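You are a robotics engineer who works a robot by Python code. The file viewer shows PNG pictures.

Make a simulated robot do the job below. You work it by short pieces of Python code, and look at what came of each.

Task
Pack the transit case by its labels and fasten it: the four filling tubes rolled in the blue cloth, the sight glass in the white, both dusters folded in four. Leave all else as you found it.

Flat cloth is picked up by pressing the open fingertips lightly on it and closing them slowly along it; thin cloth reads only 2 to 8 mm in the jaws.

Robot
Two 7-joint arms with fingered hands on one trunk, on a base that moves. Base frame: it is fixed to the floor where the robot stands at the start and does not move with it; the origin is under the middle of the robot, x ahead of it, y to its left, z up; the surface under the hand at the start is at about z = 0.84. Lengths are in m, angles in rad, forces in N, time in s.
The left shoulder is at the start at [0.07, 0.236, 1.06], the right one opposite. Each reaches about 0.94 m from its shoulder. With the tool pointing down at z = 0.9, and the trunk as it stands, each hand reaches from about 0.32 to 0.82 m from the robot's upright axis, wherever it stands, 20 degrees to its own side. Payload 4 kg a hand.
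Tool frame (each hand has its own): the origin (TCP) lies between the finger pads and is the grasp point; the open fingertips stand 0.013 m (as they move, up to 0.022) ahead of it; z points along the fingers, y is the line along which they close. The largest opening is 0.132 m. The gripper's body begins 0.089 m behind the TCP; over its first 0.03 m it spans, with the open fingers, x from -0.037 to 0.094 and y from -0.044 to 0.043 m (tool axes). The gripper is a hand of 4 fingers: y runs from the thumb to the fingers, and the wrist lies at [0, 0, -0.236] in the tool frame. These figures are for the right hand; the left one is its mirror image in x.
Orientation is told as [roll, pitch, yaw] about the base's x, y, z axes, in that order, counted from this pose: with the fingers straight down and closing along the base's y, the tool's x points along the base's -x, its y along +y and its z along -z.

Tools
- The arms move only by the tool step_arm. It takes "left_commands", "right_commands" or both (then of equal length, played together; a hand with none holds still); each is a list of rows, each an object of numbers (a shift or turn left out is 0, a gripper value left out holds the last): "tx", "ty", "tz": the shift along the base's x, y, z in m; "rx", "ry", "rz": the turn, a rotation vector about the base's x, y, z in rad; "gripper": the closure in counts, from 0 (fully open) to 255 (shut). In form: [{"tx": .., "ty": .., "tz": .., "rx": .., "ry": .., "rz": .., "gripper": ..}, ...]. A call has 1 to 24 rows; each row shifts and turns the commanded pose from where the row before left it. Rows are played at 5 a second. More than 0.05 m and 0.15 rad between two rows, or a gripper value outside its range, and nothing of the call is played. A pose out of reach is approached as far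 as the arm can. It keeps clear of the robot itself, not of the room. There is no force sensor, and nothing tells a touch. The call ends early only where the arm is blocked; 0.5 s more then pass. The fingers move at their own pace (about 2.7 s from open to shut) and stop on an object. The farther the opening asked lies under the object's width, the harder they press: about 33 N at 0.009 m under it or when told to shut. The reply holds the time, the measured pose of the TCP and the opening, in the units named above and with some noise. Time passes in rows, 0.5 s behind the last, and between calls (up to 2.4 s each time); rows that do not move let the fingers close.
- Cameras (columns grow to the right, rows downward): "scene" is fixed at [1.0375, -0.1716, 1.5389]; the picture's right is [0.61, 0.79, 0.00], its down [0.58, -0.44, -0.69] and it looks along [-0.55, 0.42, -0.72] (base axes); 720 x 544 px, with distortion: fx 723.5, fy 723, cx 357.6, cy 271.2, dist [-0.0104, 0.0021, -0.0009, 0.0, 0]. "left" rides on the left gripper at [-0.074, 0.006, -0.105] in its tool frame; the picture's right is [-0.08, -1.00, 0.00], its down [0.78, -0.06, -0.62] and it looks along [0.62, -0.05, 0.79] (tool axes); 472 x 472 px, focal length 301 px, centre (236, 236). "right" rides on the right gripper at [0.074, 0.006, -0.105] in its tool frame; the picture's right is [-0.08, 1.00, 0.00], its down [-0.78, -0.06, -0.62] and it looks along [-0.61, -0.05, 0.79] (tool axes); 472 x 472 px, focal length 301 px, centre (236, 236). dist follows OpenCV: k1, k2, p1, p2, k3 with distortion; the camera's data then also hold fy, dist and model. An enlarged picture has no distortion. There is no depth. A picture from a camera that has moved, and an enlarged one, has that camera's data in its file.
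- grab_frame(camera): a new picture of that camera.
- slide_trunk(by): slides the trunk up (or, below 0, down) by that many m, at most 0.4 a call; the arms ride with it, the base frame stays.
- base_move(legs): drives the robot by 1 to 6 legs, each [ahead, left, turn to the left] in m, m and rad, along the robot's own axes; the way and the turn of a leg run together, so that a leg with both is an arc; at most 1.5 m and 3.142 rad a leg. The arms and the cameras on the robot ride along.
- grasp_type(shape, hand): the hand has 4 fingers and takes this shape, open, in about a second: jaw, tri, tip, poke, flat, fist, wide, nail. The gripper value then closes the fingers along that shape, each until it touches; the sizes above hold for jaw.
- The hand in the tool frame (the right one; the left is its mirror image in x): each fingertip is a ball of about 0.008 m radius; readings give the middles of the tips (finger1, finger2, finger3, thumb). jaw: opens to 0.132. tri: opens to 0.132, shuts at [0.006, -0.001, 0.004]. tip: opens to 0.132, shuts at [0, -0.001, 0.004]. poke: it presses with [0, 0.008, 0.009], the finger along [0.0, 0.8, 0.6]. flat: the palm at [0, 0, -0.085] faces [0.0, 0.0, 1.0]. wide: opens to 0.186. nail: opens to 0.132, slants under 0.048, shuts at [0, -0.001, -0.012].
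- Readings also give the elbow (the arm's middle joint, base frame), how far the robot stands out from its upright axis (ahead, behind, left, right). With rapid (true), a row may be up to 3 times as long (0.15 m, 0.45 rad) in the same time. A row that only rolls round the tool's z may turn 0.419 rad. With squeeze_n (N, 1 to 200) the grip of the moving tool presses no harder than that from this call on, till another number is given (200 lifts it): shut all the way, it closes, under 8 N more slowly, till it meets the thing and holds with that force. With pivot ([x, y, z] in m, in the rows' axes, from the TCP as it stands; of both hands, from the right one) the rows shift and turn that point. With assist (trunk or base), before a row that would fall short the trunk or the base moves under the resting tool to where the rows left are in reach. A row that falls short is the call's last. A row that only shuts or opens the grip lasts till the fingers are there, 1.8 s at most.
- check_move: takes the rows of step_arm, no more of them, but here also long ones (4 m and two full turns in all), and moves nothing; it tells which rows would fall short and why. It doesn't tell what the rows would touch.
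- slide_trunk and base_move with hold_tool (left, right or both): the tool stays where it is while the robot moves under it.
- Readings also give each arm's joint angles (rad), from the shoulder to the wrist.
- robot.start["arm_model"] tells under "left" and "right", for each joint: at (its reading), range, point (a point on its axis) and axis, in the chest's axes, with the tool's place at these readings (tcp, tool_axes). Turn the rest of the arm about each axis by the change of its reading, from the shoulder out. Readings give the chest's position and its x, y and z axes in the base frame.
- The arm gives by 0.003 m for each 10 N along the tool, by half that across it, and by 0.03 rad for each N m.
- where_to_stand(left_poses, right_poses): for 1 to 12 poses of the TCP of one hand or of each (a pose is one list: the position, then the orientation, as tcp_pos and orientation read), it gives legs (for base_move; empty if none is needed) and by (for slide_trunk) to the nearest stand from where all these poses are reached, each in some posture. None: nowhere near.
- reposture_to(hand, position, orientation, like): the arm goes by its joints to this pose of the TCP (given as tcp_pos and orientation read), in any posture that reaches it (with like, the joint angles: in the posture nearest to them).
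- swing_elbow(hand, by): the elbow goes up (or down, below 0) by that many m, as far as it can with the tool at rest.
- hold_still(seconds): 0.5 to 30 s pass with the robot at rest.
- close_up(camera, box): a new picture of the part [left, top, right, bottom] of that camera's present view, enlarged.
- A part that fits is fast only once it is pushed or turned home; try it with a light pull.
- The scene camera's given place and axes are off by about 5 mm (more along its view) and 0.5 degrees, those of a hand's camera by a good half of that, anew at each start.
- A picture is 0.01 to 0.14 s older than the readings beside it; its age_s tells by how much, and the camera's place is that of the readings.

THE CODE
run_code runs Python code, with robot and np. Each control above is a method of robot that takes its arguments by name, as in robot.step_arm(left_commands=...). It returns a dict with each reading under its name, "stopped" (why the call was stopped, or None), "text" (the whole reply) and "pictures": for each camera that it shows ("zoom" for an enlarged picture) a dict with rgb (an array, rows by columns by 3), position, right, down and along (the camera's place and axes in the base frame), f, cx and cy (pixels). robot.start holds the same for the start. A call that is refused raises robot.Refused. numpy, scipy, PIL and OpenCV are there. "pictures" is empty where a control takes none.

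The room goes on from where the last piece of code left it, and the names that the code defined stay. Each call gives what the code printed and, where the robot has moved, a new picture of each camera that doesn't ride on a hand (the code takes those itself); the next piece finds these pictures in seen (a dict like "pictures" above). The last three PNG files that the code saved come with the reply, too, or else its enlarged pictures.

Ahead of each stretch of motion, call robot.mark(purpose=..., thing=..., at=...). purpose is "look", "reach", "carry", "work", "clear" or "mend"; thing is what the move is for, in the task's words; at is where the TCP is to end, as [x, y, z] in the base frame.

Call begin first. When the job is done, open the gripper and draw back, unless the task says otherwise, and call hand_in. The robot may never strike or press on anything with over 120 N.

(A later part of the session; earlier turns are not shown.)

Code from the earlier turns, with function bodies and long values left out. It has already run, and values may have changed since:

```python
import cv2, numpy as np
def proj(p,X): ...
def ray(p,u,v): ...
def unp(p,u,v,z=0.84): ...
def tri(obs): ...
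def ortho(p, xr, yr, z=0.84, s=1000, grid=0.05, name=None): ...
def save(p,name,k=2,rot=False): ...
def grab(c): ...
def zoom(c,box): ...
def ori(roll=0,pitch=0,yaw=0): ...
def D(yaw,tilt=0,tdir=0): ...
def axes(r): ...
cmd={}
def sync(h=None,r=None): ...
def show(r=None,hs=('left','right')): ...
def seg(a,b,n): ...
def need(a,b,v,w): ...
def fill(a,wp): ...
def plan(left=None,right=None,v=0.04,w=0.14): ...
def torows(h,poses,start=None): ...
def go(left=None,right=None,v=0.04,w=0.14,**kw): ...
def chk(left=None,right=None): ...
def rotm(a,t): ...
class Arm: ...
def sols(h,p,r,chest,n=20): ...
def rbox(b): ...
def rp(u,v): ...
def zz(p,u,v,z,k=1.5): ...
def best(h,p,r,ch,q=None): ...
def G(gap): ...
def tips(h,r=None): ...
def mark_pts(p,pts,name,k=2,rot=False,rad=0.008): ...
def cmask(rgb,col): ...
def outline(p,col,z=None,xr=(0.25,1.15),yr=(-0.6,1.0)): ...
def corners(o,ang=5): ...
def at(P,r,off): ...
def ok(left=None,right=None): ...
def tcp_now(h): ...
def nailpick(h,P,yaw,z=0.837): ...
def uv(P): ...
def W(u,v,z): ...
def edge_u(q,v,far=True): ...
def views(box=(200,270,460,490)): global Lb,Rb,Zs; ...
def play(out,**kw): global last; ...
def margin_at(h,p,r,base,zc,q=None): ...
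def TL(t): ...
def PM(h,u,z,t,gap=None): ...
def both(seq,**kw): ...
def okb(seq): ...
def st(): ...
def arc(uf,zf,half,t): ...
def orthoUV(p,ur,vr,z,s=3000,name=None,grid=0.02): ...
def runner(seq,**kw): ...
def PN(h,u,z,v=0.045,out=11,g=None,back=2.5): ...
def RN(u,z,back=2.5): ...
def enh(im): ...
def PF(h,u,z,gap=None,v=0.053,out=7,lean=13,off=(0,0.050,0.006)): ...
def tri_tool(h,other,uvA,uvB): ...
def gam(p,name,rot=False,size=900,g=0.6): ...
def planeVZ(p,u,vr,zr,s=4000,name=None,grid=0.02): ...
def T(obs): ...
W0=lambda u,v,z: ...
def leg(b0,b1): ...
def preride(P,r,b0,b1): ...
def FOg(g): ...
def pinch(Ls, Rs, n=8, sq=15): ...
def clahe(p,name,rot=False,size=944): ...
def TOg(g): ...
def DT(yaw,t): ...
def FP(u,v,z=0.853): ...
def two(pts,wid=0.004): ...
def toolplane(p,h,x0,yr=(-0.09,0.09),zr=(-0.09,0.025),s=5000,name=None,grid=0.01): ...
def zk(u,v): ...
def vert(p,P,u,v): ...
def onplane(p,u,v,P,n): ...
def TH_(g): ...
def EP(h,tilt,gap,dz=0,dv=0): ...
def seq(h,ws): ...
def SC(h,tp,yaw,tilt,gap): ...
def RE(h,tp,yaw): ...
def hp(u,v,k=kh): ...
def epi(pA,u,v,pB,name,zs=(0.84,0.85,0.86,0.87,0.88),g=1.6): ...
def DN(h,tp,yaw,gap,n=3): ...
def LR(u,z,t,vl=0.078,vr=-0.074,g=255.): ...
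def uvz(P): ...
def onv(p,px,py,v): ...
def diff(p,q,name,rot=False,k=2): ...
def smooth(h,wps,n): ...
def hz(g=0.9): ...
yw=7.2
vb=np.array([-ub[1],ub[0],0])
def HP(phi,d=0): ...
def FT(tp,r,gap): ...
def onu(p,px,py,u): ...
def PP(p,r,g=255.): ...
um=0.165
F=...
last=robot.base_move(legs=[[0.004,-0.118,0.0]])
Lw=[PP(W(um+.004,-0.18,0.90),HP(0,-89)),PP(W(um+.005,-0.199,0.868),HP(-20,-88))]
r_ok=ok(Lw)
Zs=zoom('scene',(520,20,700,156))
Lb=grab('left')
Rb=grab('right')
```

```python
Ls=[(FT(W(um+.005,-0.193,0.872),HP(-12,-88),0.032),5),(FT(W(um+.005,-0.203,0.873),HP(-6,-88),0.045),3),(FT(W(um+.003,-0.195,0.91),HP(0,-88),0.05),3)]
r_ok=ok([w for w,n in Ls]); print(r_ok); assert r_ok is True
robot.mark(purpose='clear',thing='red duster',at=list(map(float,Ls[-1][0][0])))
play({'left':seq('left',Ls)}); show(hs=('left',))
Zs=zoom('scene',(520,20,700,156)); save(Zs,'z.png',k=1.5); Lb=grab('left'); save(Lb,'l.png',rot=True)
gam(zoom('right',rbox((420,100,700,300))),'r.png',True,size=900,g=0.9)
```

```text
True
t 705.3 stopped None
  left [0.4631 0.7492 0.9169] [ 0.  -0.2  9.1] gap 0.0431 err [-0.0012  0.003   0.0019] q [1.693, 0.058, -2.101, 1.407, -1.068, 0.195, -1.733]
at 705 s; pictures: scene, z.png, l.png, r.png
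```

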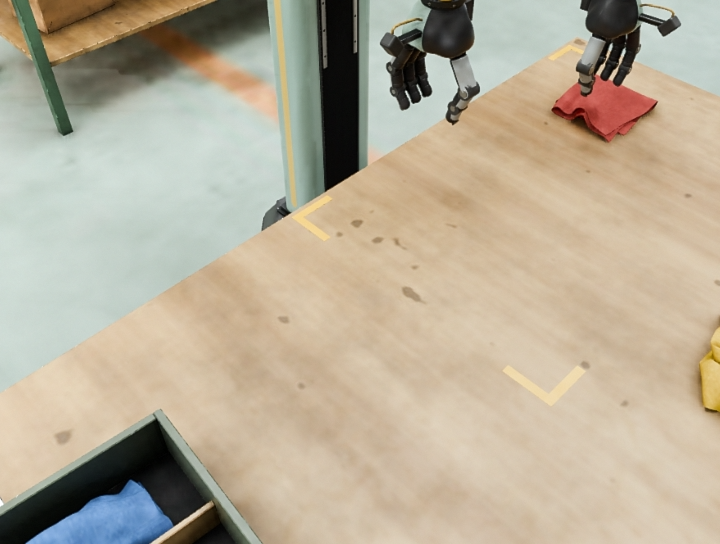

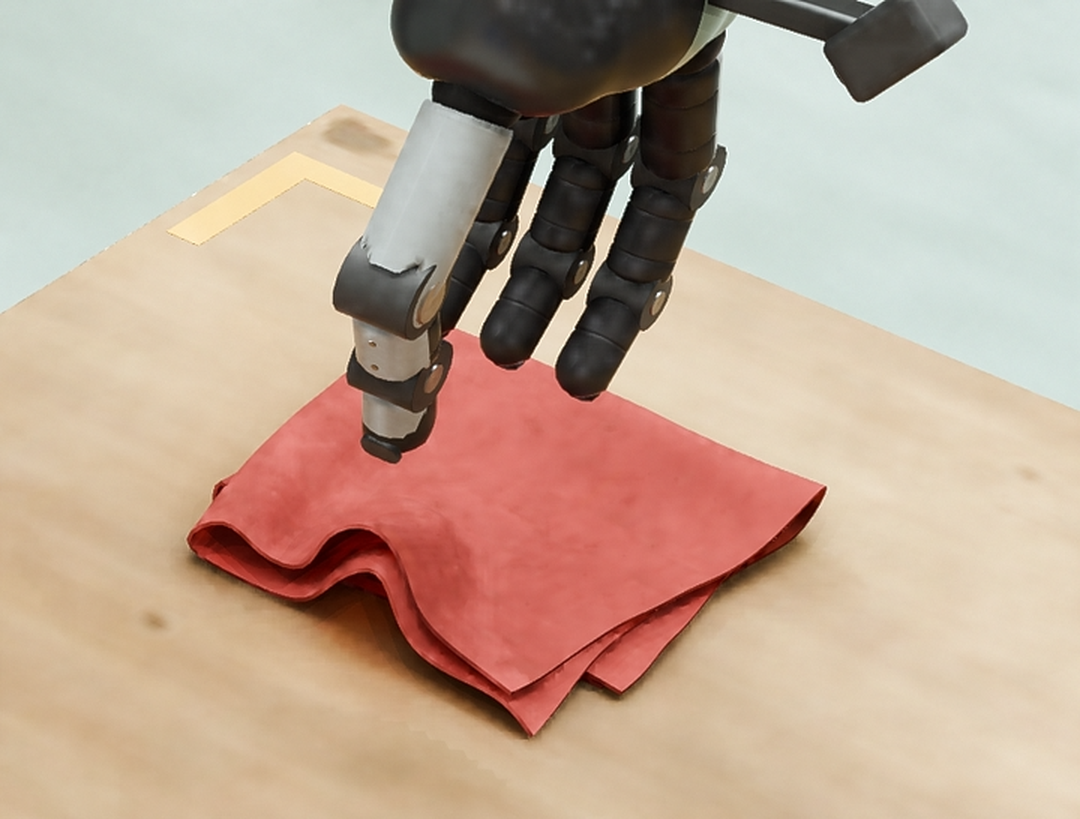

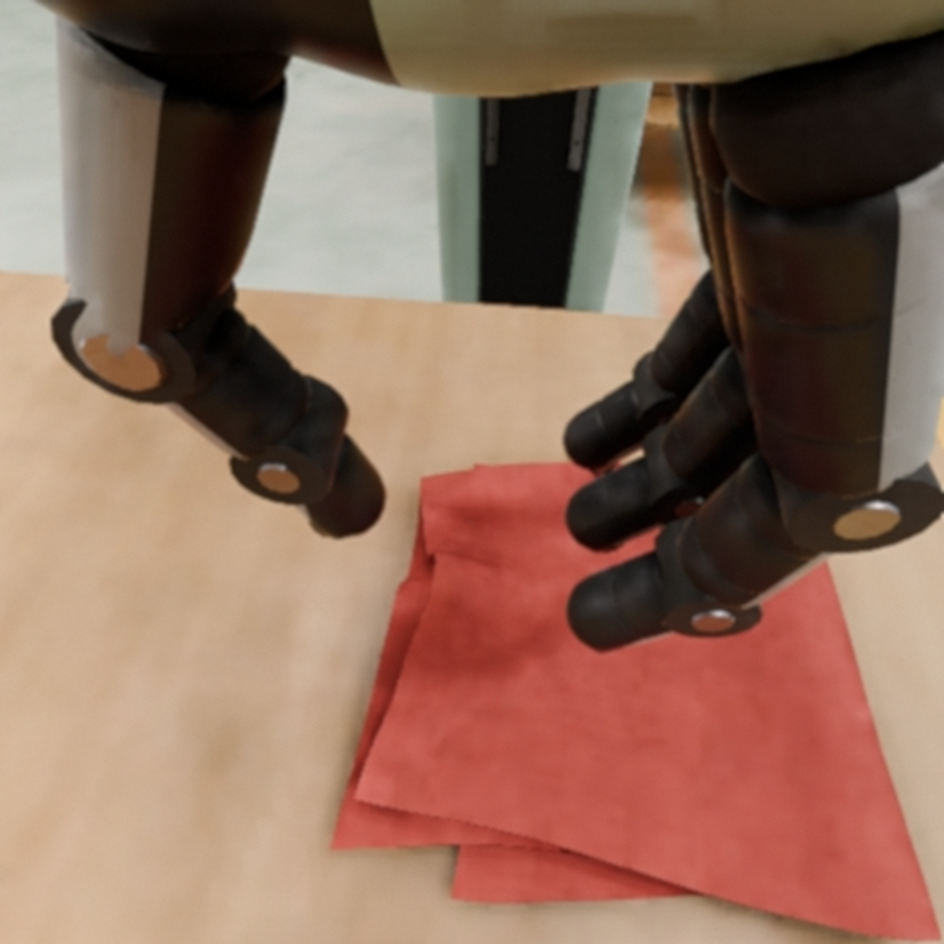

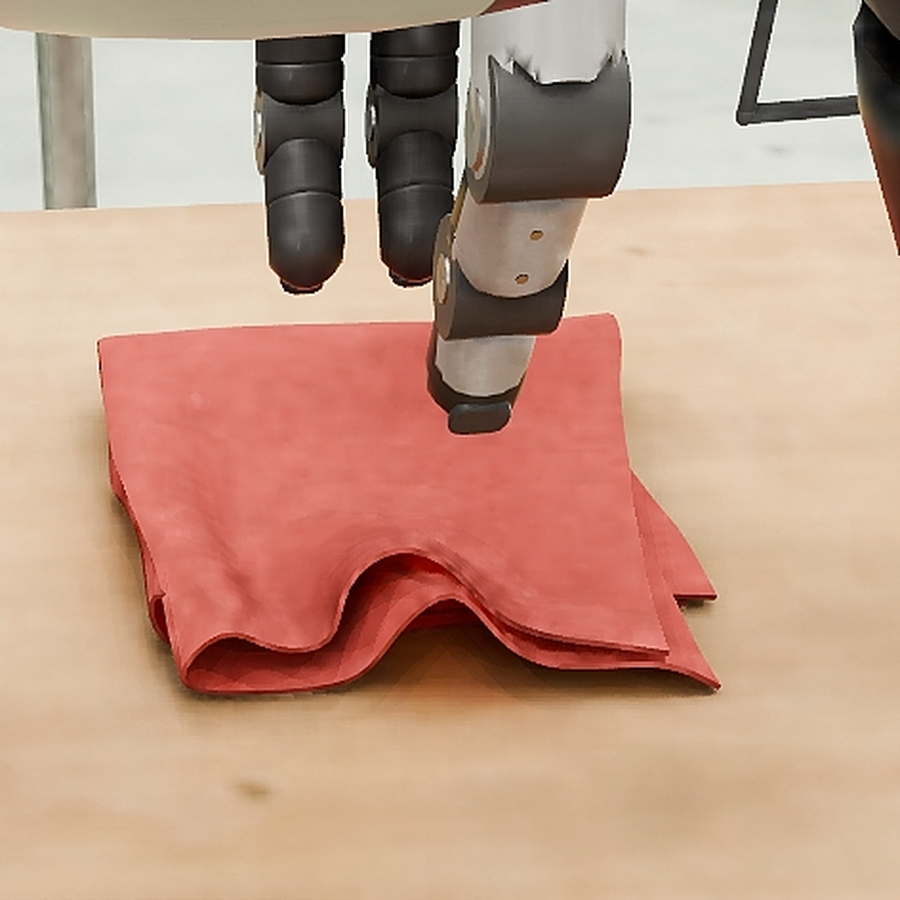

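```python
Rz=zoom('right',rbox((420,100,700,300)))
def hq(p,u,v,size=900):
    H,Wd=p['rgb'].shape[:2]; k=size/Wd; return (Wd-u/k,H-v/k)
print('spine far');T([(Rz,*hq(Rz,612,316)),(Zs,825/1.5,487/1.5),(Lb,*rp(941,938))])
print('top corner');T([(Rz,*hq(Rz,667,652)),(Zs,512/1.5,692/1.5),(Lb,*rp(355,799))])
print('2nd corner');T([(Rz,*hq(Rz,720,686)),(Zs,531/1.5,736/1.5),(Lb,*rp(333,848))])
print('bottom corner');T([(Rz,*hq(Rz,716,597)),(Zs,622/1.5,691/1.5),(Lb,*rp(452,897))])
print('arch');T([(Rz,*hq(Rz,410,550)),(Zs,355/1.5,525/1.5)])
print('spine near',[uvz(unp(Rz,*hq(Rz,99,340),z)) for z in (0.85,0.855,0.86)])
print('spine mid',uvz(zz(Zs,640,402,0.855)),uvz(zz(Zs,640,402,0.86)),uvz(unp(Rz,*hq(Rz,360,324),0.855)),uvz(unp(Rz,*hq(Rz,360,324),0.86)),uvz(unp(Lb,*rp(870,720),0.855)))
orthoUV(Zs,(0.06,0.28),(-0.30,-0.06),0.85,4000,'o.png')
Z2=zoom('scene',(625,85,670,119)); save(Z2,'z.png',k=1.5)
```

```text
spine far
[0.5138 0.8648 0.8573] [ 0.2332 -0.1165] [0.0026 0.0013 0.0028]
top corner
[0.516  0.732  0.8459] [ 0.2186 -0.2486] [0.0023 0.0013 0.0017]
2nd corner
[0.5275 0.7288 0.8397] [ 0.2297 -0.2532] [0.003  0.0017 0.0023]
bottom corner
[0.5305 0.7614 0.8418] [ 0.2368 -0.2213] [0.0027 0.0011 0.0023]
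arch
[0.4601 0.7225 0.8733] [ 0.162 -0.251] [0.0005 0.0005]
spine near [array([ 0.1057, -0.1041,  0.85  ]), array([ 0.1053, -0.1149,  0.855 ]), array([ 0.1049, -0.1257,  0.86  ])]
spine mid [ 0.1722 -0.1136  0.855 ] [ 0.1755 -0.1216  0.86  ] [ 0.1721 -0.1116  0.855 ] [ 0.1703 -0.1225  0.86  ] [ 0.1853 -0.1149  0.855 ]
at 705 s; pictures: o.png, z.png
```

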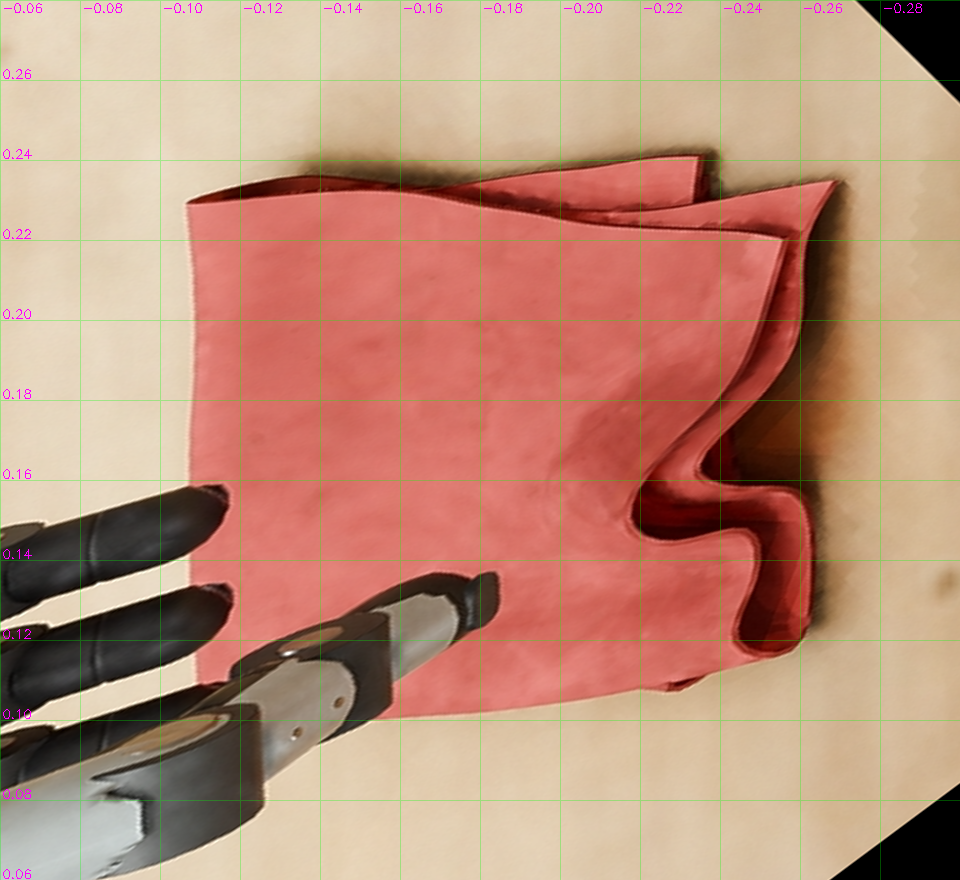

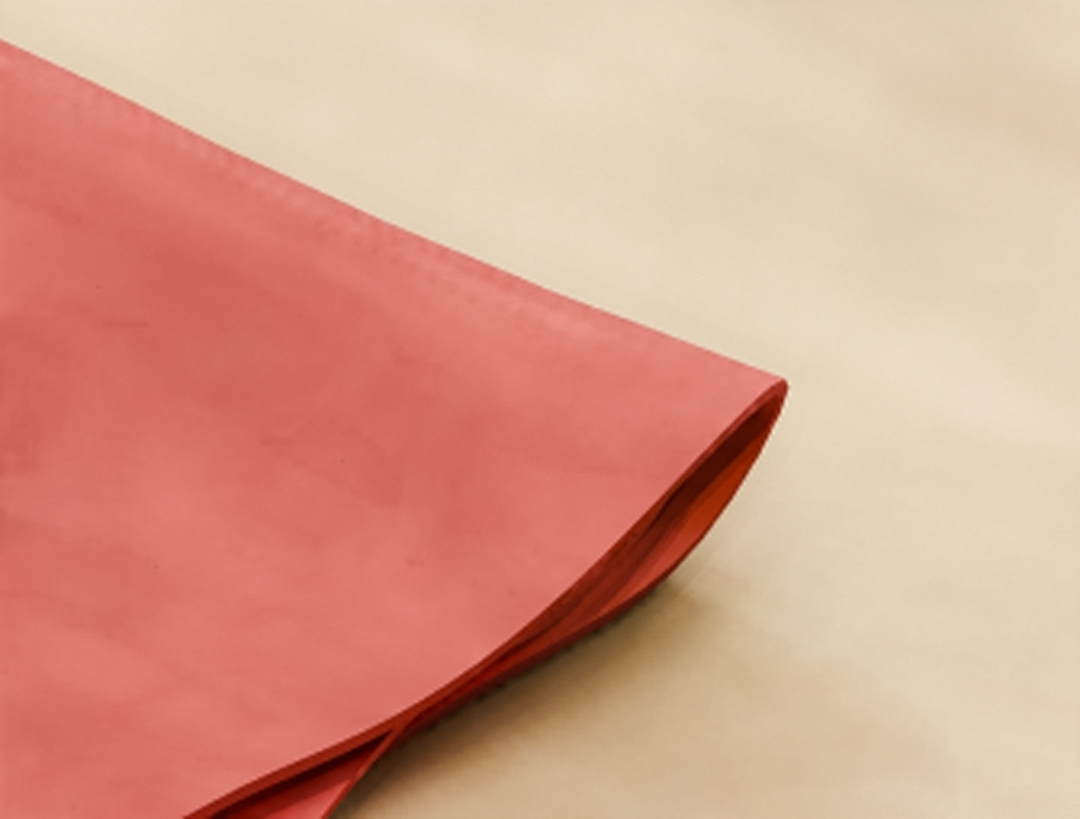

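```python
tp=W(0.168,-0.152,0.8555)
Lw=[SC('left',tp+[0,0,0.025],yw,-4.5,0.046),SC('left',tp,yw,-4.5,0.046)]
print(ok(Lw))
robot.mark(purpose='reach',thing='red duster',at=list(map(float,W(0.168,-0.14,0.857))))
play({'left':seq('left',[(Lw[0],4),(Lw[1],3),(SC('left',tp,yw,-6,0.016),6)])},squeeze_n=15); show(hs=('left',))
print(uv(tips('left')).round(4).tolist(),tips('left')[:,2].round(4))
Zs=zoom('scene',(540,40,690,153)); save(Zs,'z.png',k=1.5); Lb=grab('left'); save(Lb,'l.png',rot=True)
```

```text
True
t 708.4 stopped None
  left [0.4527 0.8405 0.8583] [-5.9  0.1  7.1] gap 0.0195 err [0.0013 0.0014 0.0009] q [1.613, 0.33, -2.176, 1.515, -0.885, 0.106, -1.937]
[[0.1921, -0.1164], [0.1699, -0.1169], [0.1461, -0.1169], [0.1705, -0.1518]] [0.852  0.8513 0.8519 0.8571]
at 709 s; pictures: scene, z.png, l.png
```

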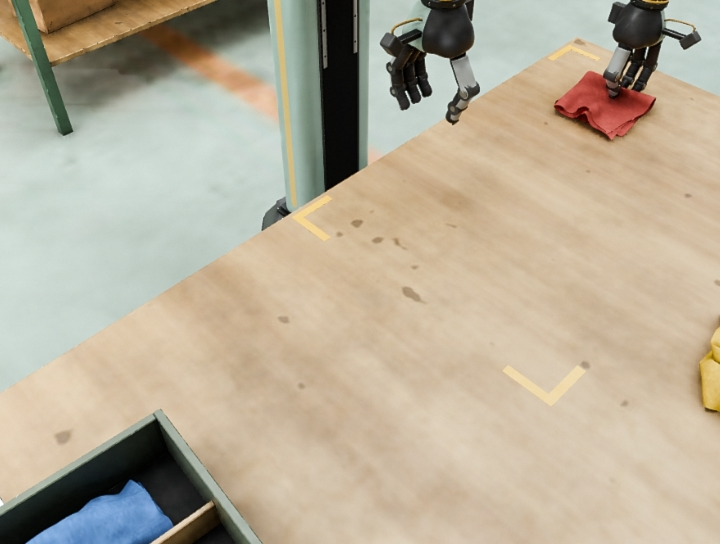

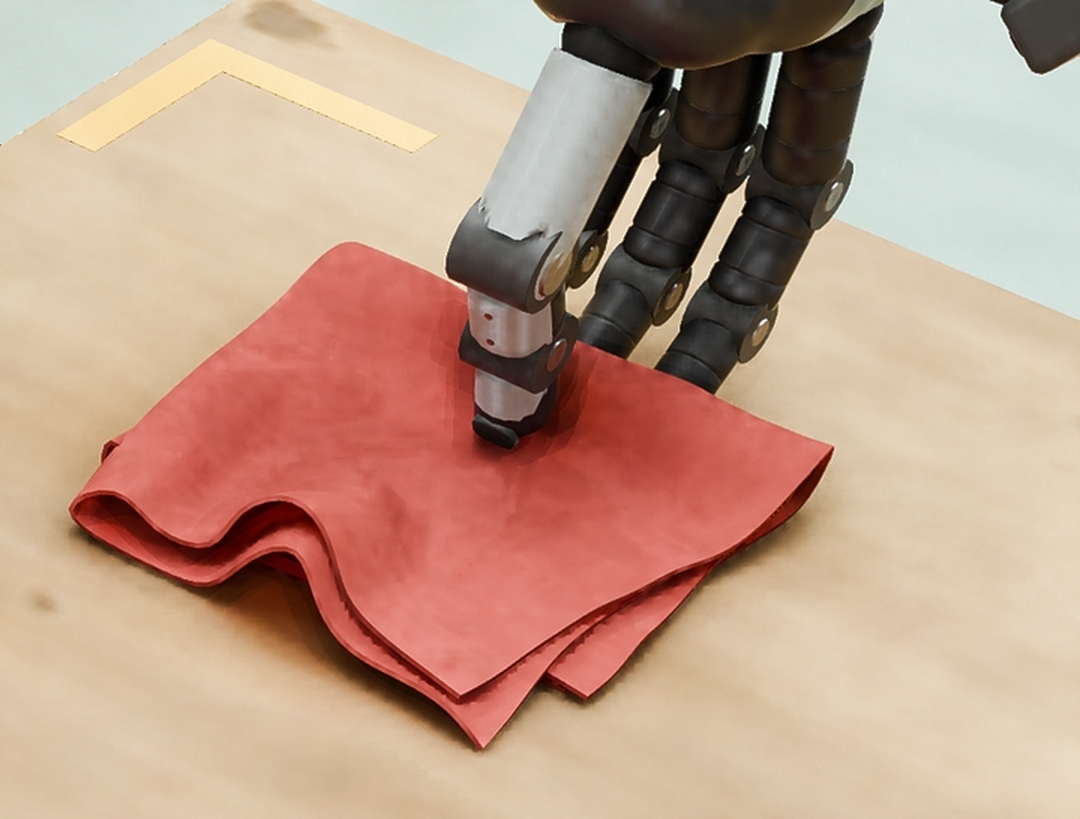

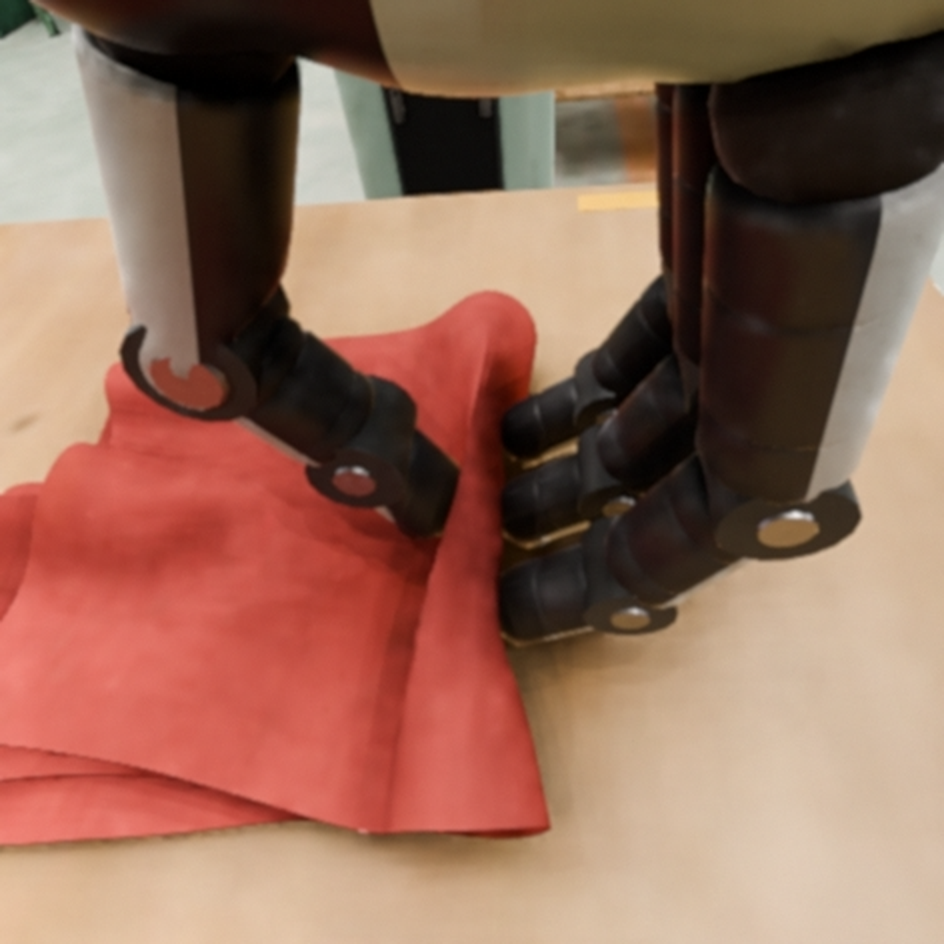

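```python
s1=SC('left',tp+0.002*vb+[0,0,0.001],yw,-6,0.004)
play({'left':seq('left',[((s1[0],s1[1],254.),4),((s1[0],s1[1],254.),2)])},squeeze_n=15); show(hs=('left',)); print(last['left_fingertips'])
robot.mark(purpose='carry',thing='red duster',at=[0.85,-0.17,0.885])
play({'left':seq('left',[((s1[0]+[0,0,0.03]-0.008*vb,s1[1],254.),3)])}); show(hs=('left',)); print(last['left_fingertips'])
Zs=zoom('scene',(540,20,700,140)); save(Zs,'z.png',k=1.5); Lb=grab('left'); save(Lb,'l.png',rot=True)
```

```text
t 710.7 stopped None
  left [0.4526 0.8365 0.8594] [-5.9  0.1  7.1] gap 0.0059 err [0.0007 0.0013 0.0004] q [1.613, 0.323, -2.173, 1.513, -0.887, 0.106, -1.932]
[[-0.0229, 0.0059, 0.0027], [0.0001, 0.0139, 0.004], [0.0231, 0.0066, 0.0032], [0.0, -0.0068, 0.0001]]
t 711.8 stopped None
  left [0.4521 0.8281 0.8884] [-5.9  0.1  7.1] gap 0.0053 err [-0.0008  0.0009 -0.0006] q [1.663, 0.328, -2.142, 1.56, -0.93, 0.124, -1.897]
[[-0.0232, 0.005, 0.0019], [0.0001, 0.0139, 0.004], [0.0227, 0.0051, 0.0035], [0.0, -0.0068, 0.0001]]
at 712 s; pictures: scene, z.png, l.png
```

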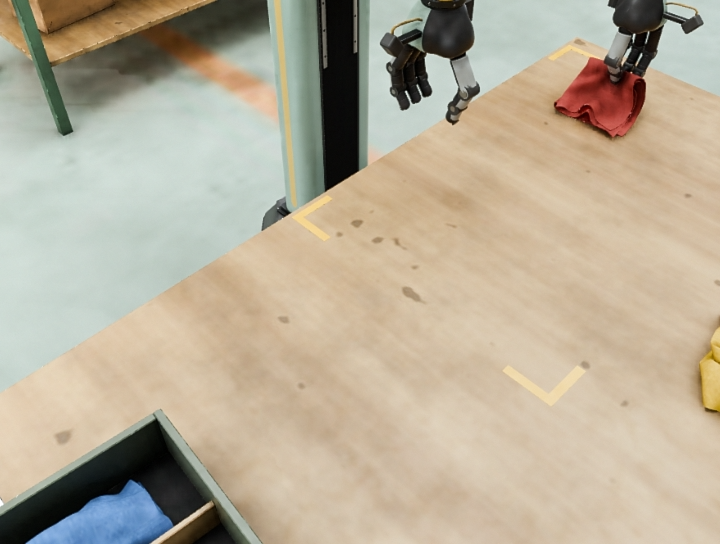

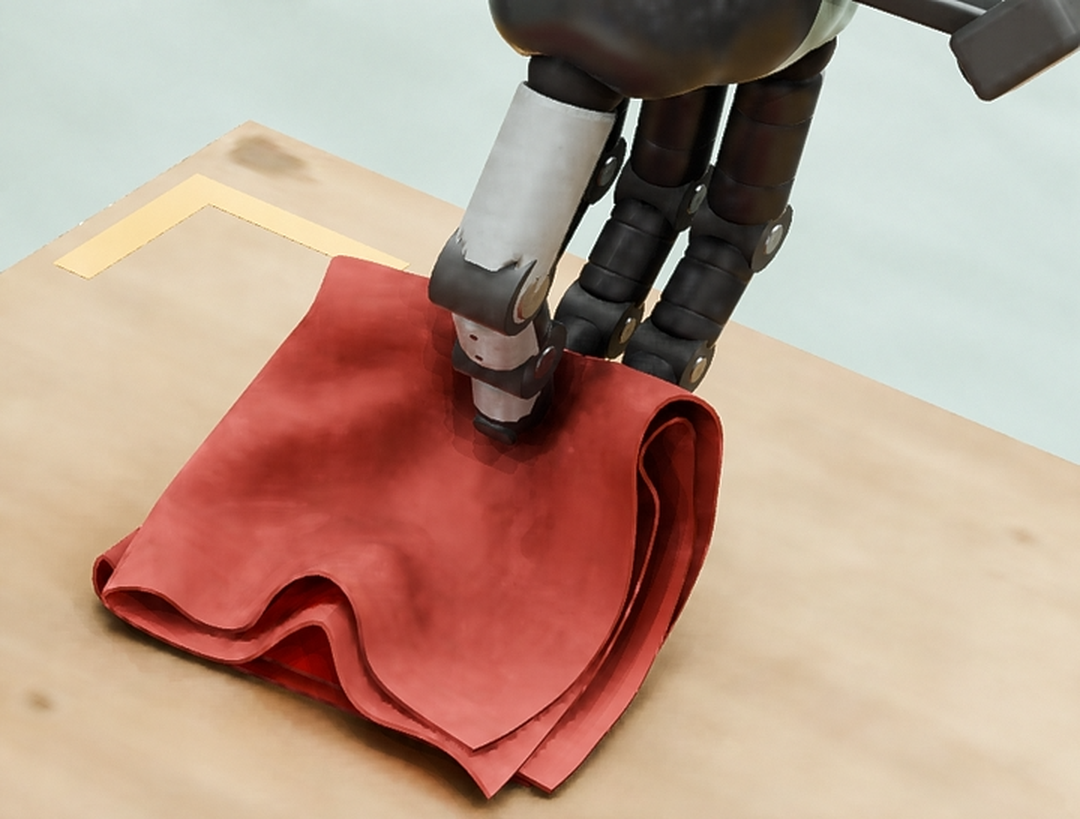

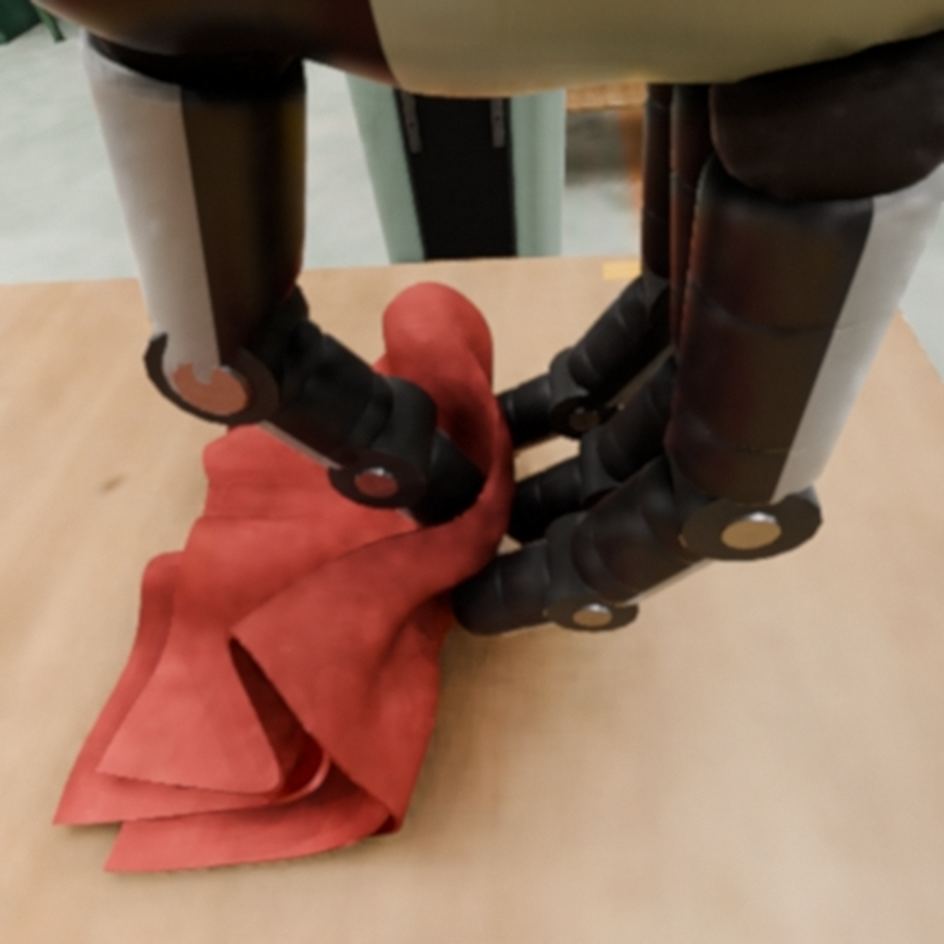

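```python
def CP(phi,d=0): return D(92.5+d,phi,2.5+d)
b0=np.array(last['robot x, y, heading']); b1=np.array([0.19,-0.19,0.0])
q=np.array(last['left_joint angles'])
for p,phi in (((0.89,-0.171,1.06),30),((0.953,-0.171,1.0),45),((0.953,-0.171,0.965),45),((0.876,-0.171,0.903),45),((0.83,-0.171,0.91),45)):
    q,m=margin_at('left',p,CP(phi),b1,1.33,q); print(p,round(float(m),2),q.round(2))
Pp,rp_=preride([0.885,-0.165,1.065],CP(30),b0,b1); print(Pp)
c=cmd['left']
wps=[(c[0]+[0,0,0.05]-0.025*vb,D(yw),254.),(c[0]+[0.02,0,0.115]-0.05*vb,D(yw+10),254.),(Pp,rp_,254.)]
r_ok=ok(wps); print(r_ok); assert r_ok is True
robot.mark(purpose='carry',thing='red duster',at=[0.876,-0.171,0.903])
play({'left':smooth('left',wps,22)}); show()
Lb=grab('left'); save(Lb,'l.png',rot=True); Rb=grab('right'); save(Rb,'r.png',rot=True)
```

```text
(0.89, -0.171, 1.06) 0.26 [ 1.74  0.15 -1.83  1.31 -1.2  -0.27 -0.37]
(0.953, -0.171, 1.0) 0.54 [ 1.43  0.18 -1.65  1.19 -0.93 -0.74 -0.73]
(0.953, -0.171, 0.965) 0.6 [ 1.27  0.19 -1.51  1.16 -0.82 -0.85 -0.95]
(0.876, -0.171, 0.903) 0.69 [ 1.09  0.29 -1.5   1.4  -0.71 -1.06 -0.98]
(0.83, -0.171, 0.91) 0.68 [ 0.98  0.34 -1.39  1.58 -0.79 -1.21 -0.97]
[0.6117 0.7913 1.065 ]
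True
t 716.8 stopped None
  left [0.6114 0.7928 1.0634] [-30.    0.1  99.2] gap 0.0045 err [-0.0003  0.0015 -0.0016] q [1.766, 0.185, -1.829, 1.384, -1.215, -0.269, -0.337]
  right [0.4251 0.4286 0.9799] [ 0.1 -0.1 97.3] gap 0.0491 err [-0.0002  0.0002  0.0001] q [1.843, 0.993, -2.044, 1.984, -1.288, 0.038, -0.618]
at 717 s; pictures: scene, l.png, r.png
```

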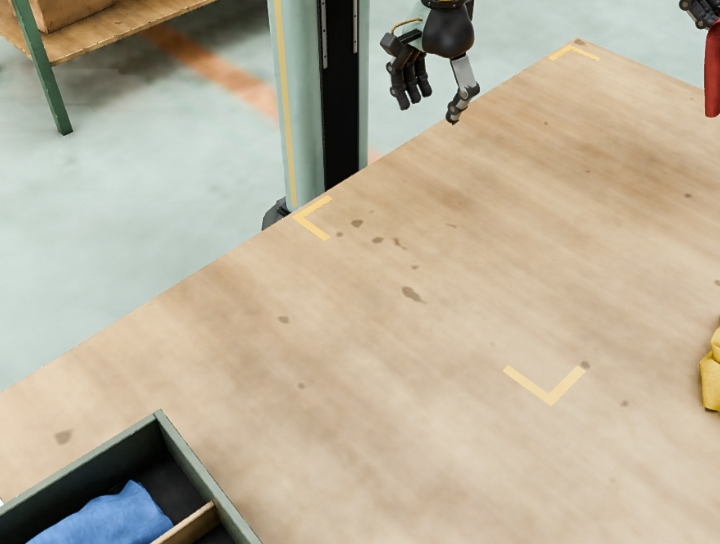

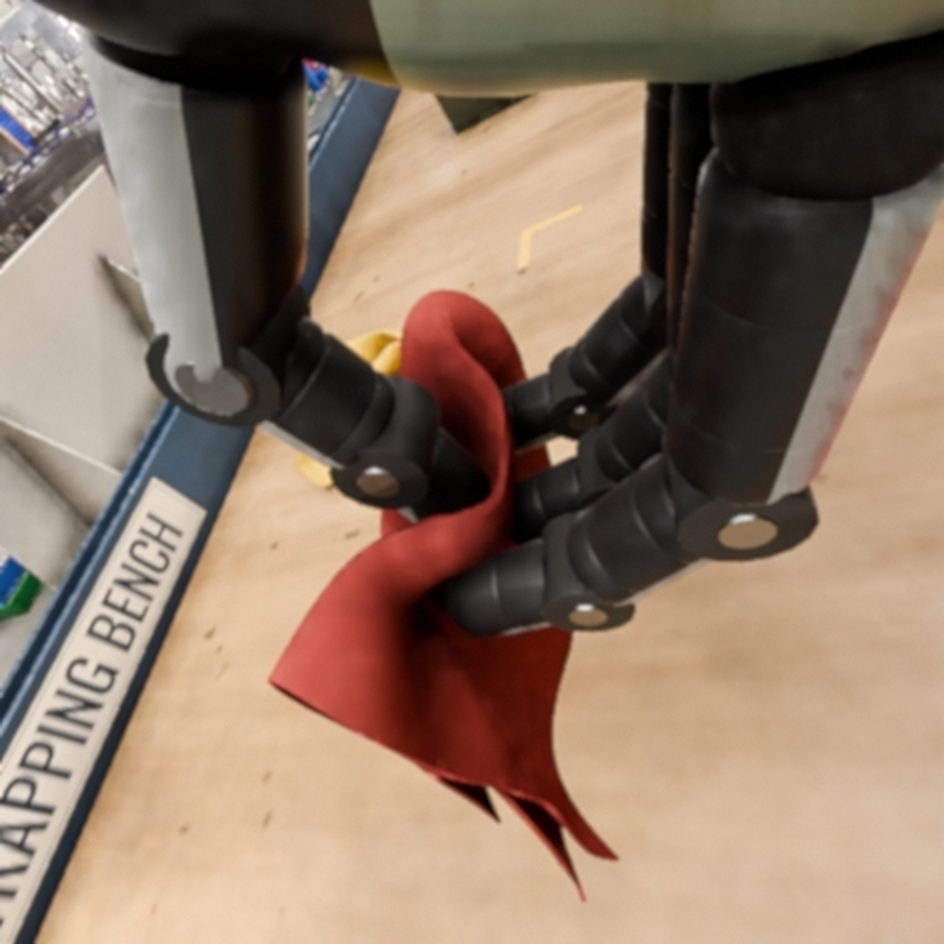

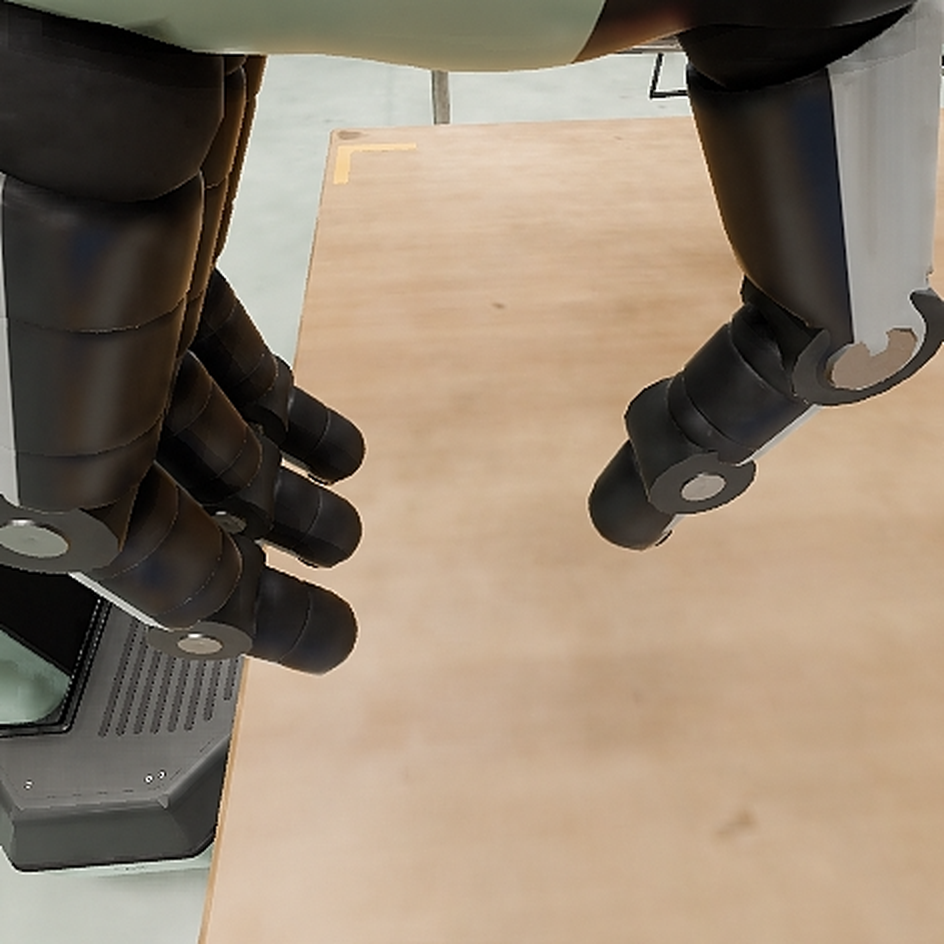

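```python
S=grab('scene'); print(onv(S,712,116,uv(cmd['left'][0])[1]-0.06))
robot.mark(purpose='carry',thing='red duster',at=[0.885,-0.165,1.065])
last=robot.base_move(legs=[leg(b0,b1)]); sync('left'); sync('right'); cmd['left'][2]=254.
show(); print(last['robot x, y, heading'],last['chest position'])
Lb=grab('left'); save(Lb,'l.png',rot=True); Rb=grab('right'); save(Rb,'r.png',rot=True)
```

```text
[ 0.364  -0.2618  0.9592]
t 722.5 stopped None
  left [ 0.8265 -0.2052  1.0654] [-30.    0.   91.6] gap 0.0045 err [0. 0. 0.] q [1.766, 0.188, -1.829, 1.388, -1.215, -0.269, -0.337]
  right [ 0.5927 -0.5416  0.9801] [ 0.1  0.  89.6] gap 0.0491 err [0. 0. 0.] q [1.843, 0.991, -2.042, 1.984, -1.29, 0.038, -0.616]
[0.129, -0.2188, -0.013] [0.1337, -0.222, 1.3292]
at 723 s; pictures: scene, l.png, r.png
```

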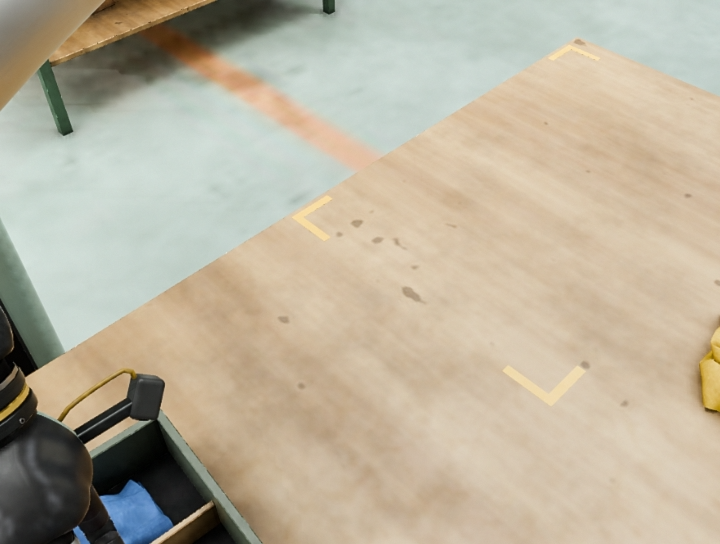

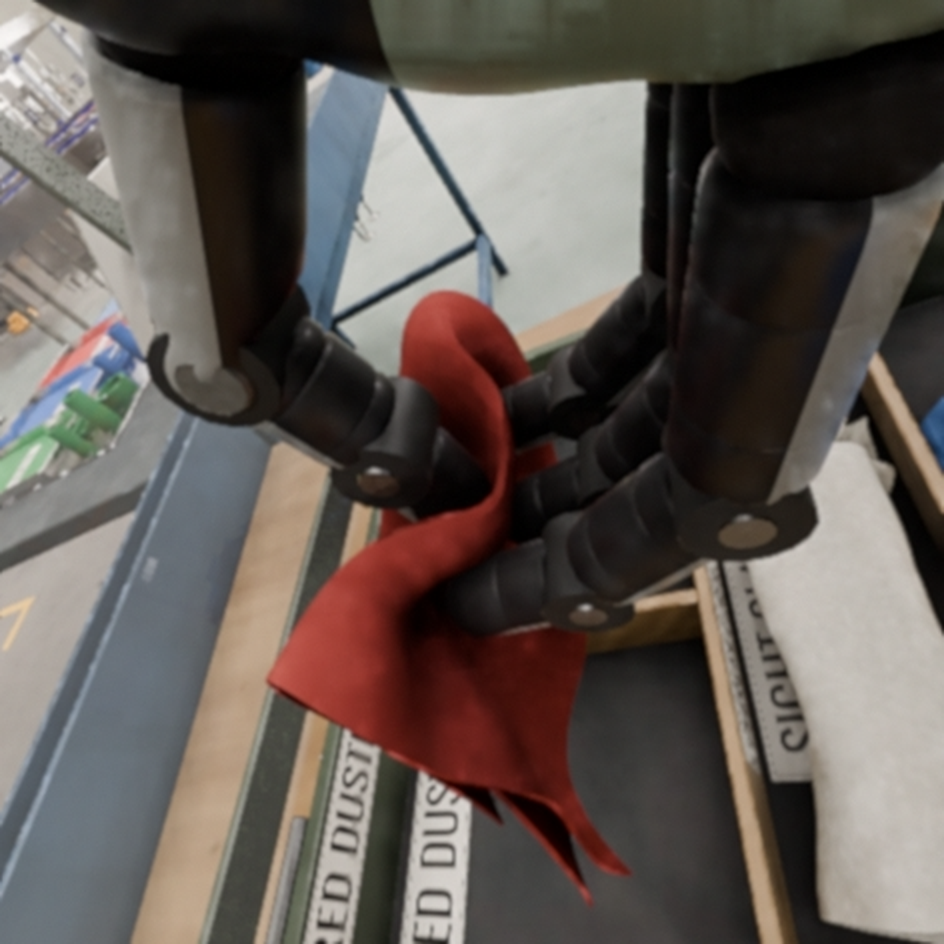

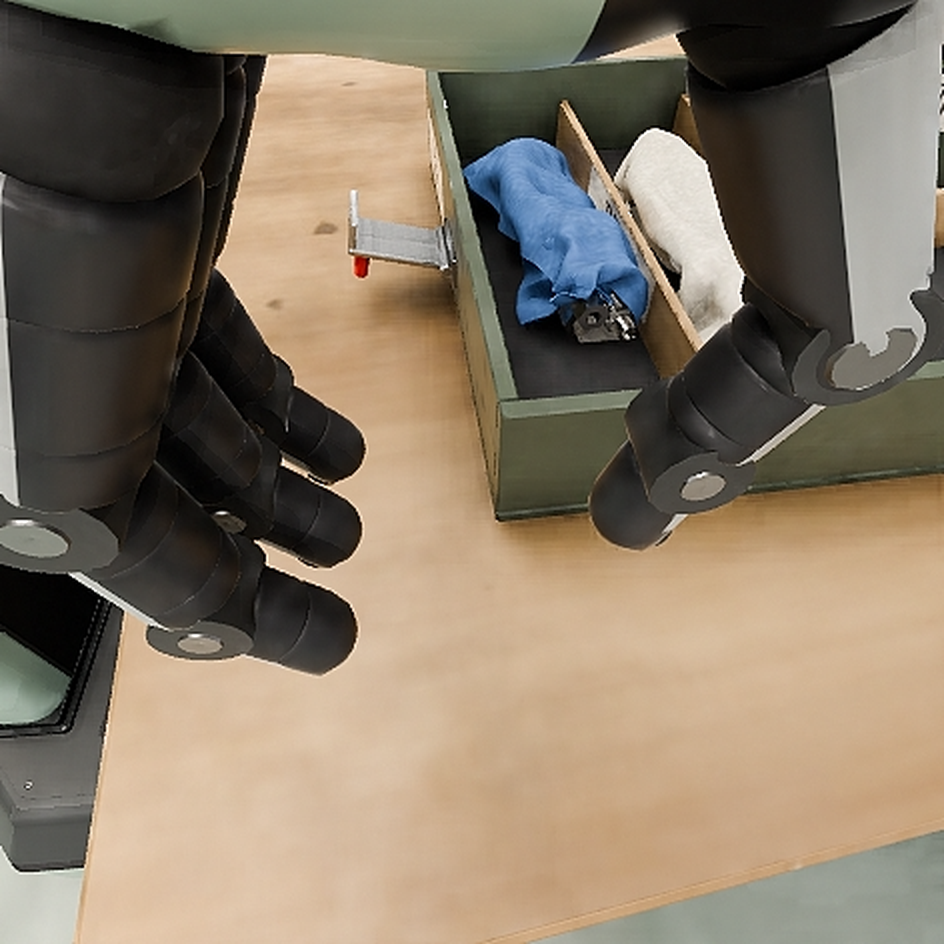

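```python
Rb1=zoom('right',rbox((480,200,700,380))); gam(Rb1,'r.png',True,size=1000,g=0.7)
Rl1=zoom('right',rbox((320,150,500,320))); gam(Rl1,'r2.png',True,size=900,g=0.8)
ortho(Rb,(0.52,0.82),(-0.46,-0.08),0.858,2600,0.02,'o.png')
```

```text
at 723 s; pictures: r.png, r2.png, o.png
```

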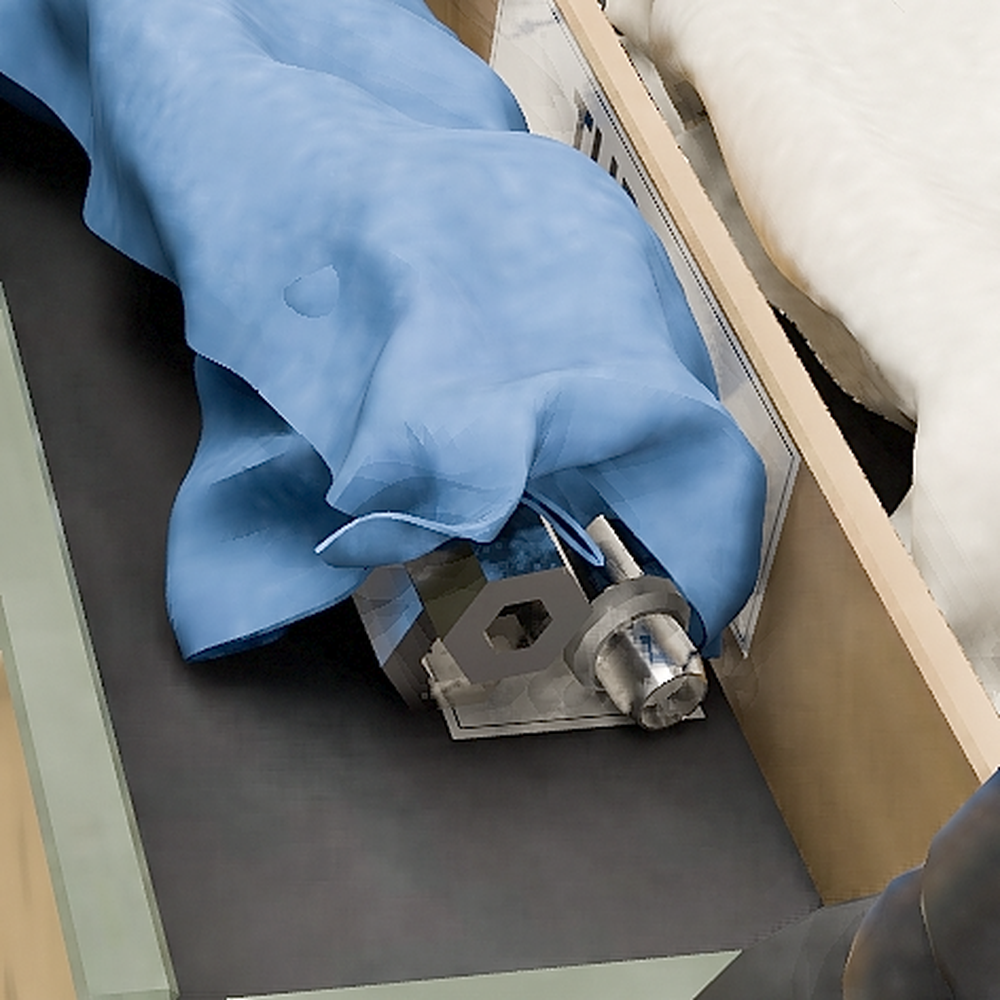

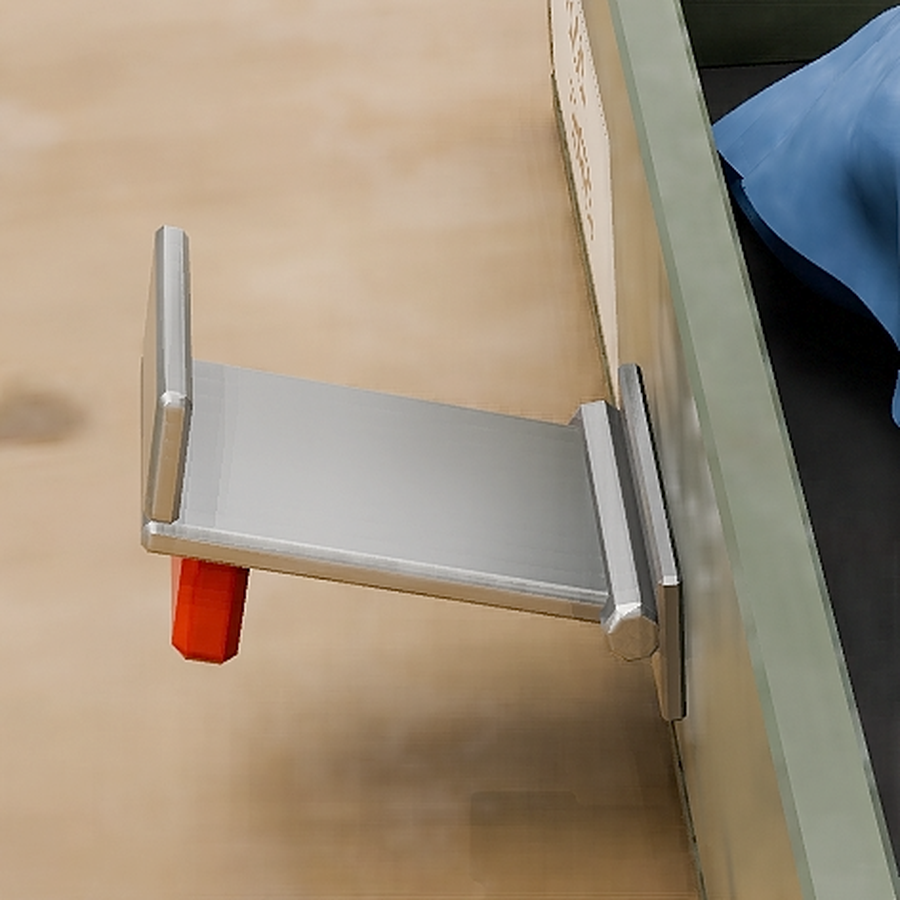

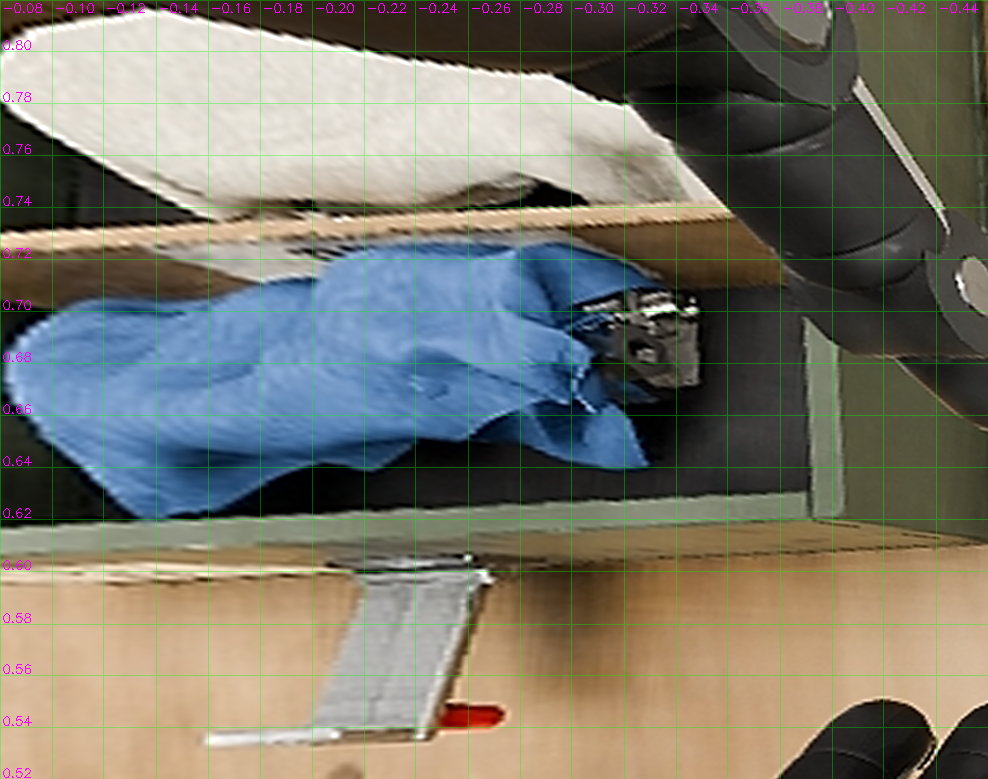

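```python
ortho(Lb,(0.78,1.08),(-0.34,-0.08),0.847,3200,0.02,'o.png')
ortho(Lb,(0.78,1.08),(-0.34,-0.08),0.913,3200,0.02,'o2.png')
Lw=[PP((0.905,-0.171,1.04),CP(42)),PP((0.95,-0.171,1.0),CP(45)),PP((0.953,-0.171,0.965),CP(45)),PP((0.876,-0.171,0.90),CP(45)),PP((0.83,-0.171,0.91),CP(45))]
print(ok(Lw))
q=np.array(last['left_joint angles'])
for w in Lw:
    q,m=margin_at('left',w[0],w[1],last['robot x, y, heading'],1.33,q); print(round(float(m),2),q.round(2))
def toolpt(h,P):
    return axes(ori(*last[h+'_orientation'])).T@(np.array(P)-np.array(last[h+'_tcp_pos']))
for q_ in ((590,903),(630,873),(500,822)):
    print([unp(Lb,*rp(*q_),z).round(3) for z in (0.94,0.95,0.96)])
print([unp(Lb,*rp(268,682),z).round(3) for z in (1.05,1.06,1.07)])
```

```text
True
0.43 [ 1.54  0.24 -1.67  1.21 -1.03 -0.6  -0.68]
0.59 [ 1.37  0.19 -1.52  0.98 -0.81 -0.69 -1.03]
0.57 [ 1.26  0.17 -1.43  0.92 -0.7  -0.74 -1.19]
0.71 [ 1.09  0.31 -1.44  1.24 -0.6  -0.93 -1.18]
0.78 [ 1.02  0.38 -1.36  1.45 -0.67 -1.07 -1.14]
[array([ 0.85 , -0.141,  0.94 ]), array([ 0.846, -0.141,  0.95 ]), array([ 0.842, -0.14 ,  0.96 ])]
[array([ 0.837, -0.15 ,  0.94 ]), array([ 0.833, -0.149,  0.95 ]), array([ 0.83 , -0.148,  0.96 ])]
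[array([ 0.883, -0.162,  0.94 ]), array([ 0.877, -0.161,  0.95 ]), array([ 0.872, -0.159,  0.96 ])]
[array([ 0.891, -0.175,  1.05 ]), array([ 0.879, -0.17 ,  1.06 ]), array([ 0.867, -0.166,  1.07 ])]
at 723 s; pictures: scene, o.png, o2.png
```

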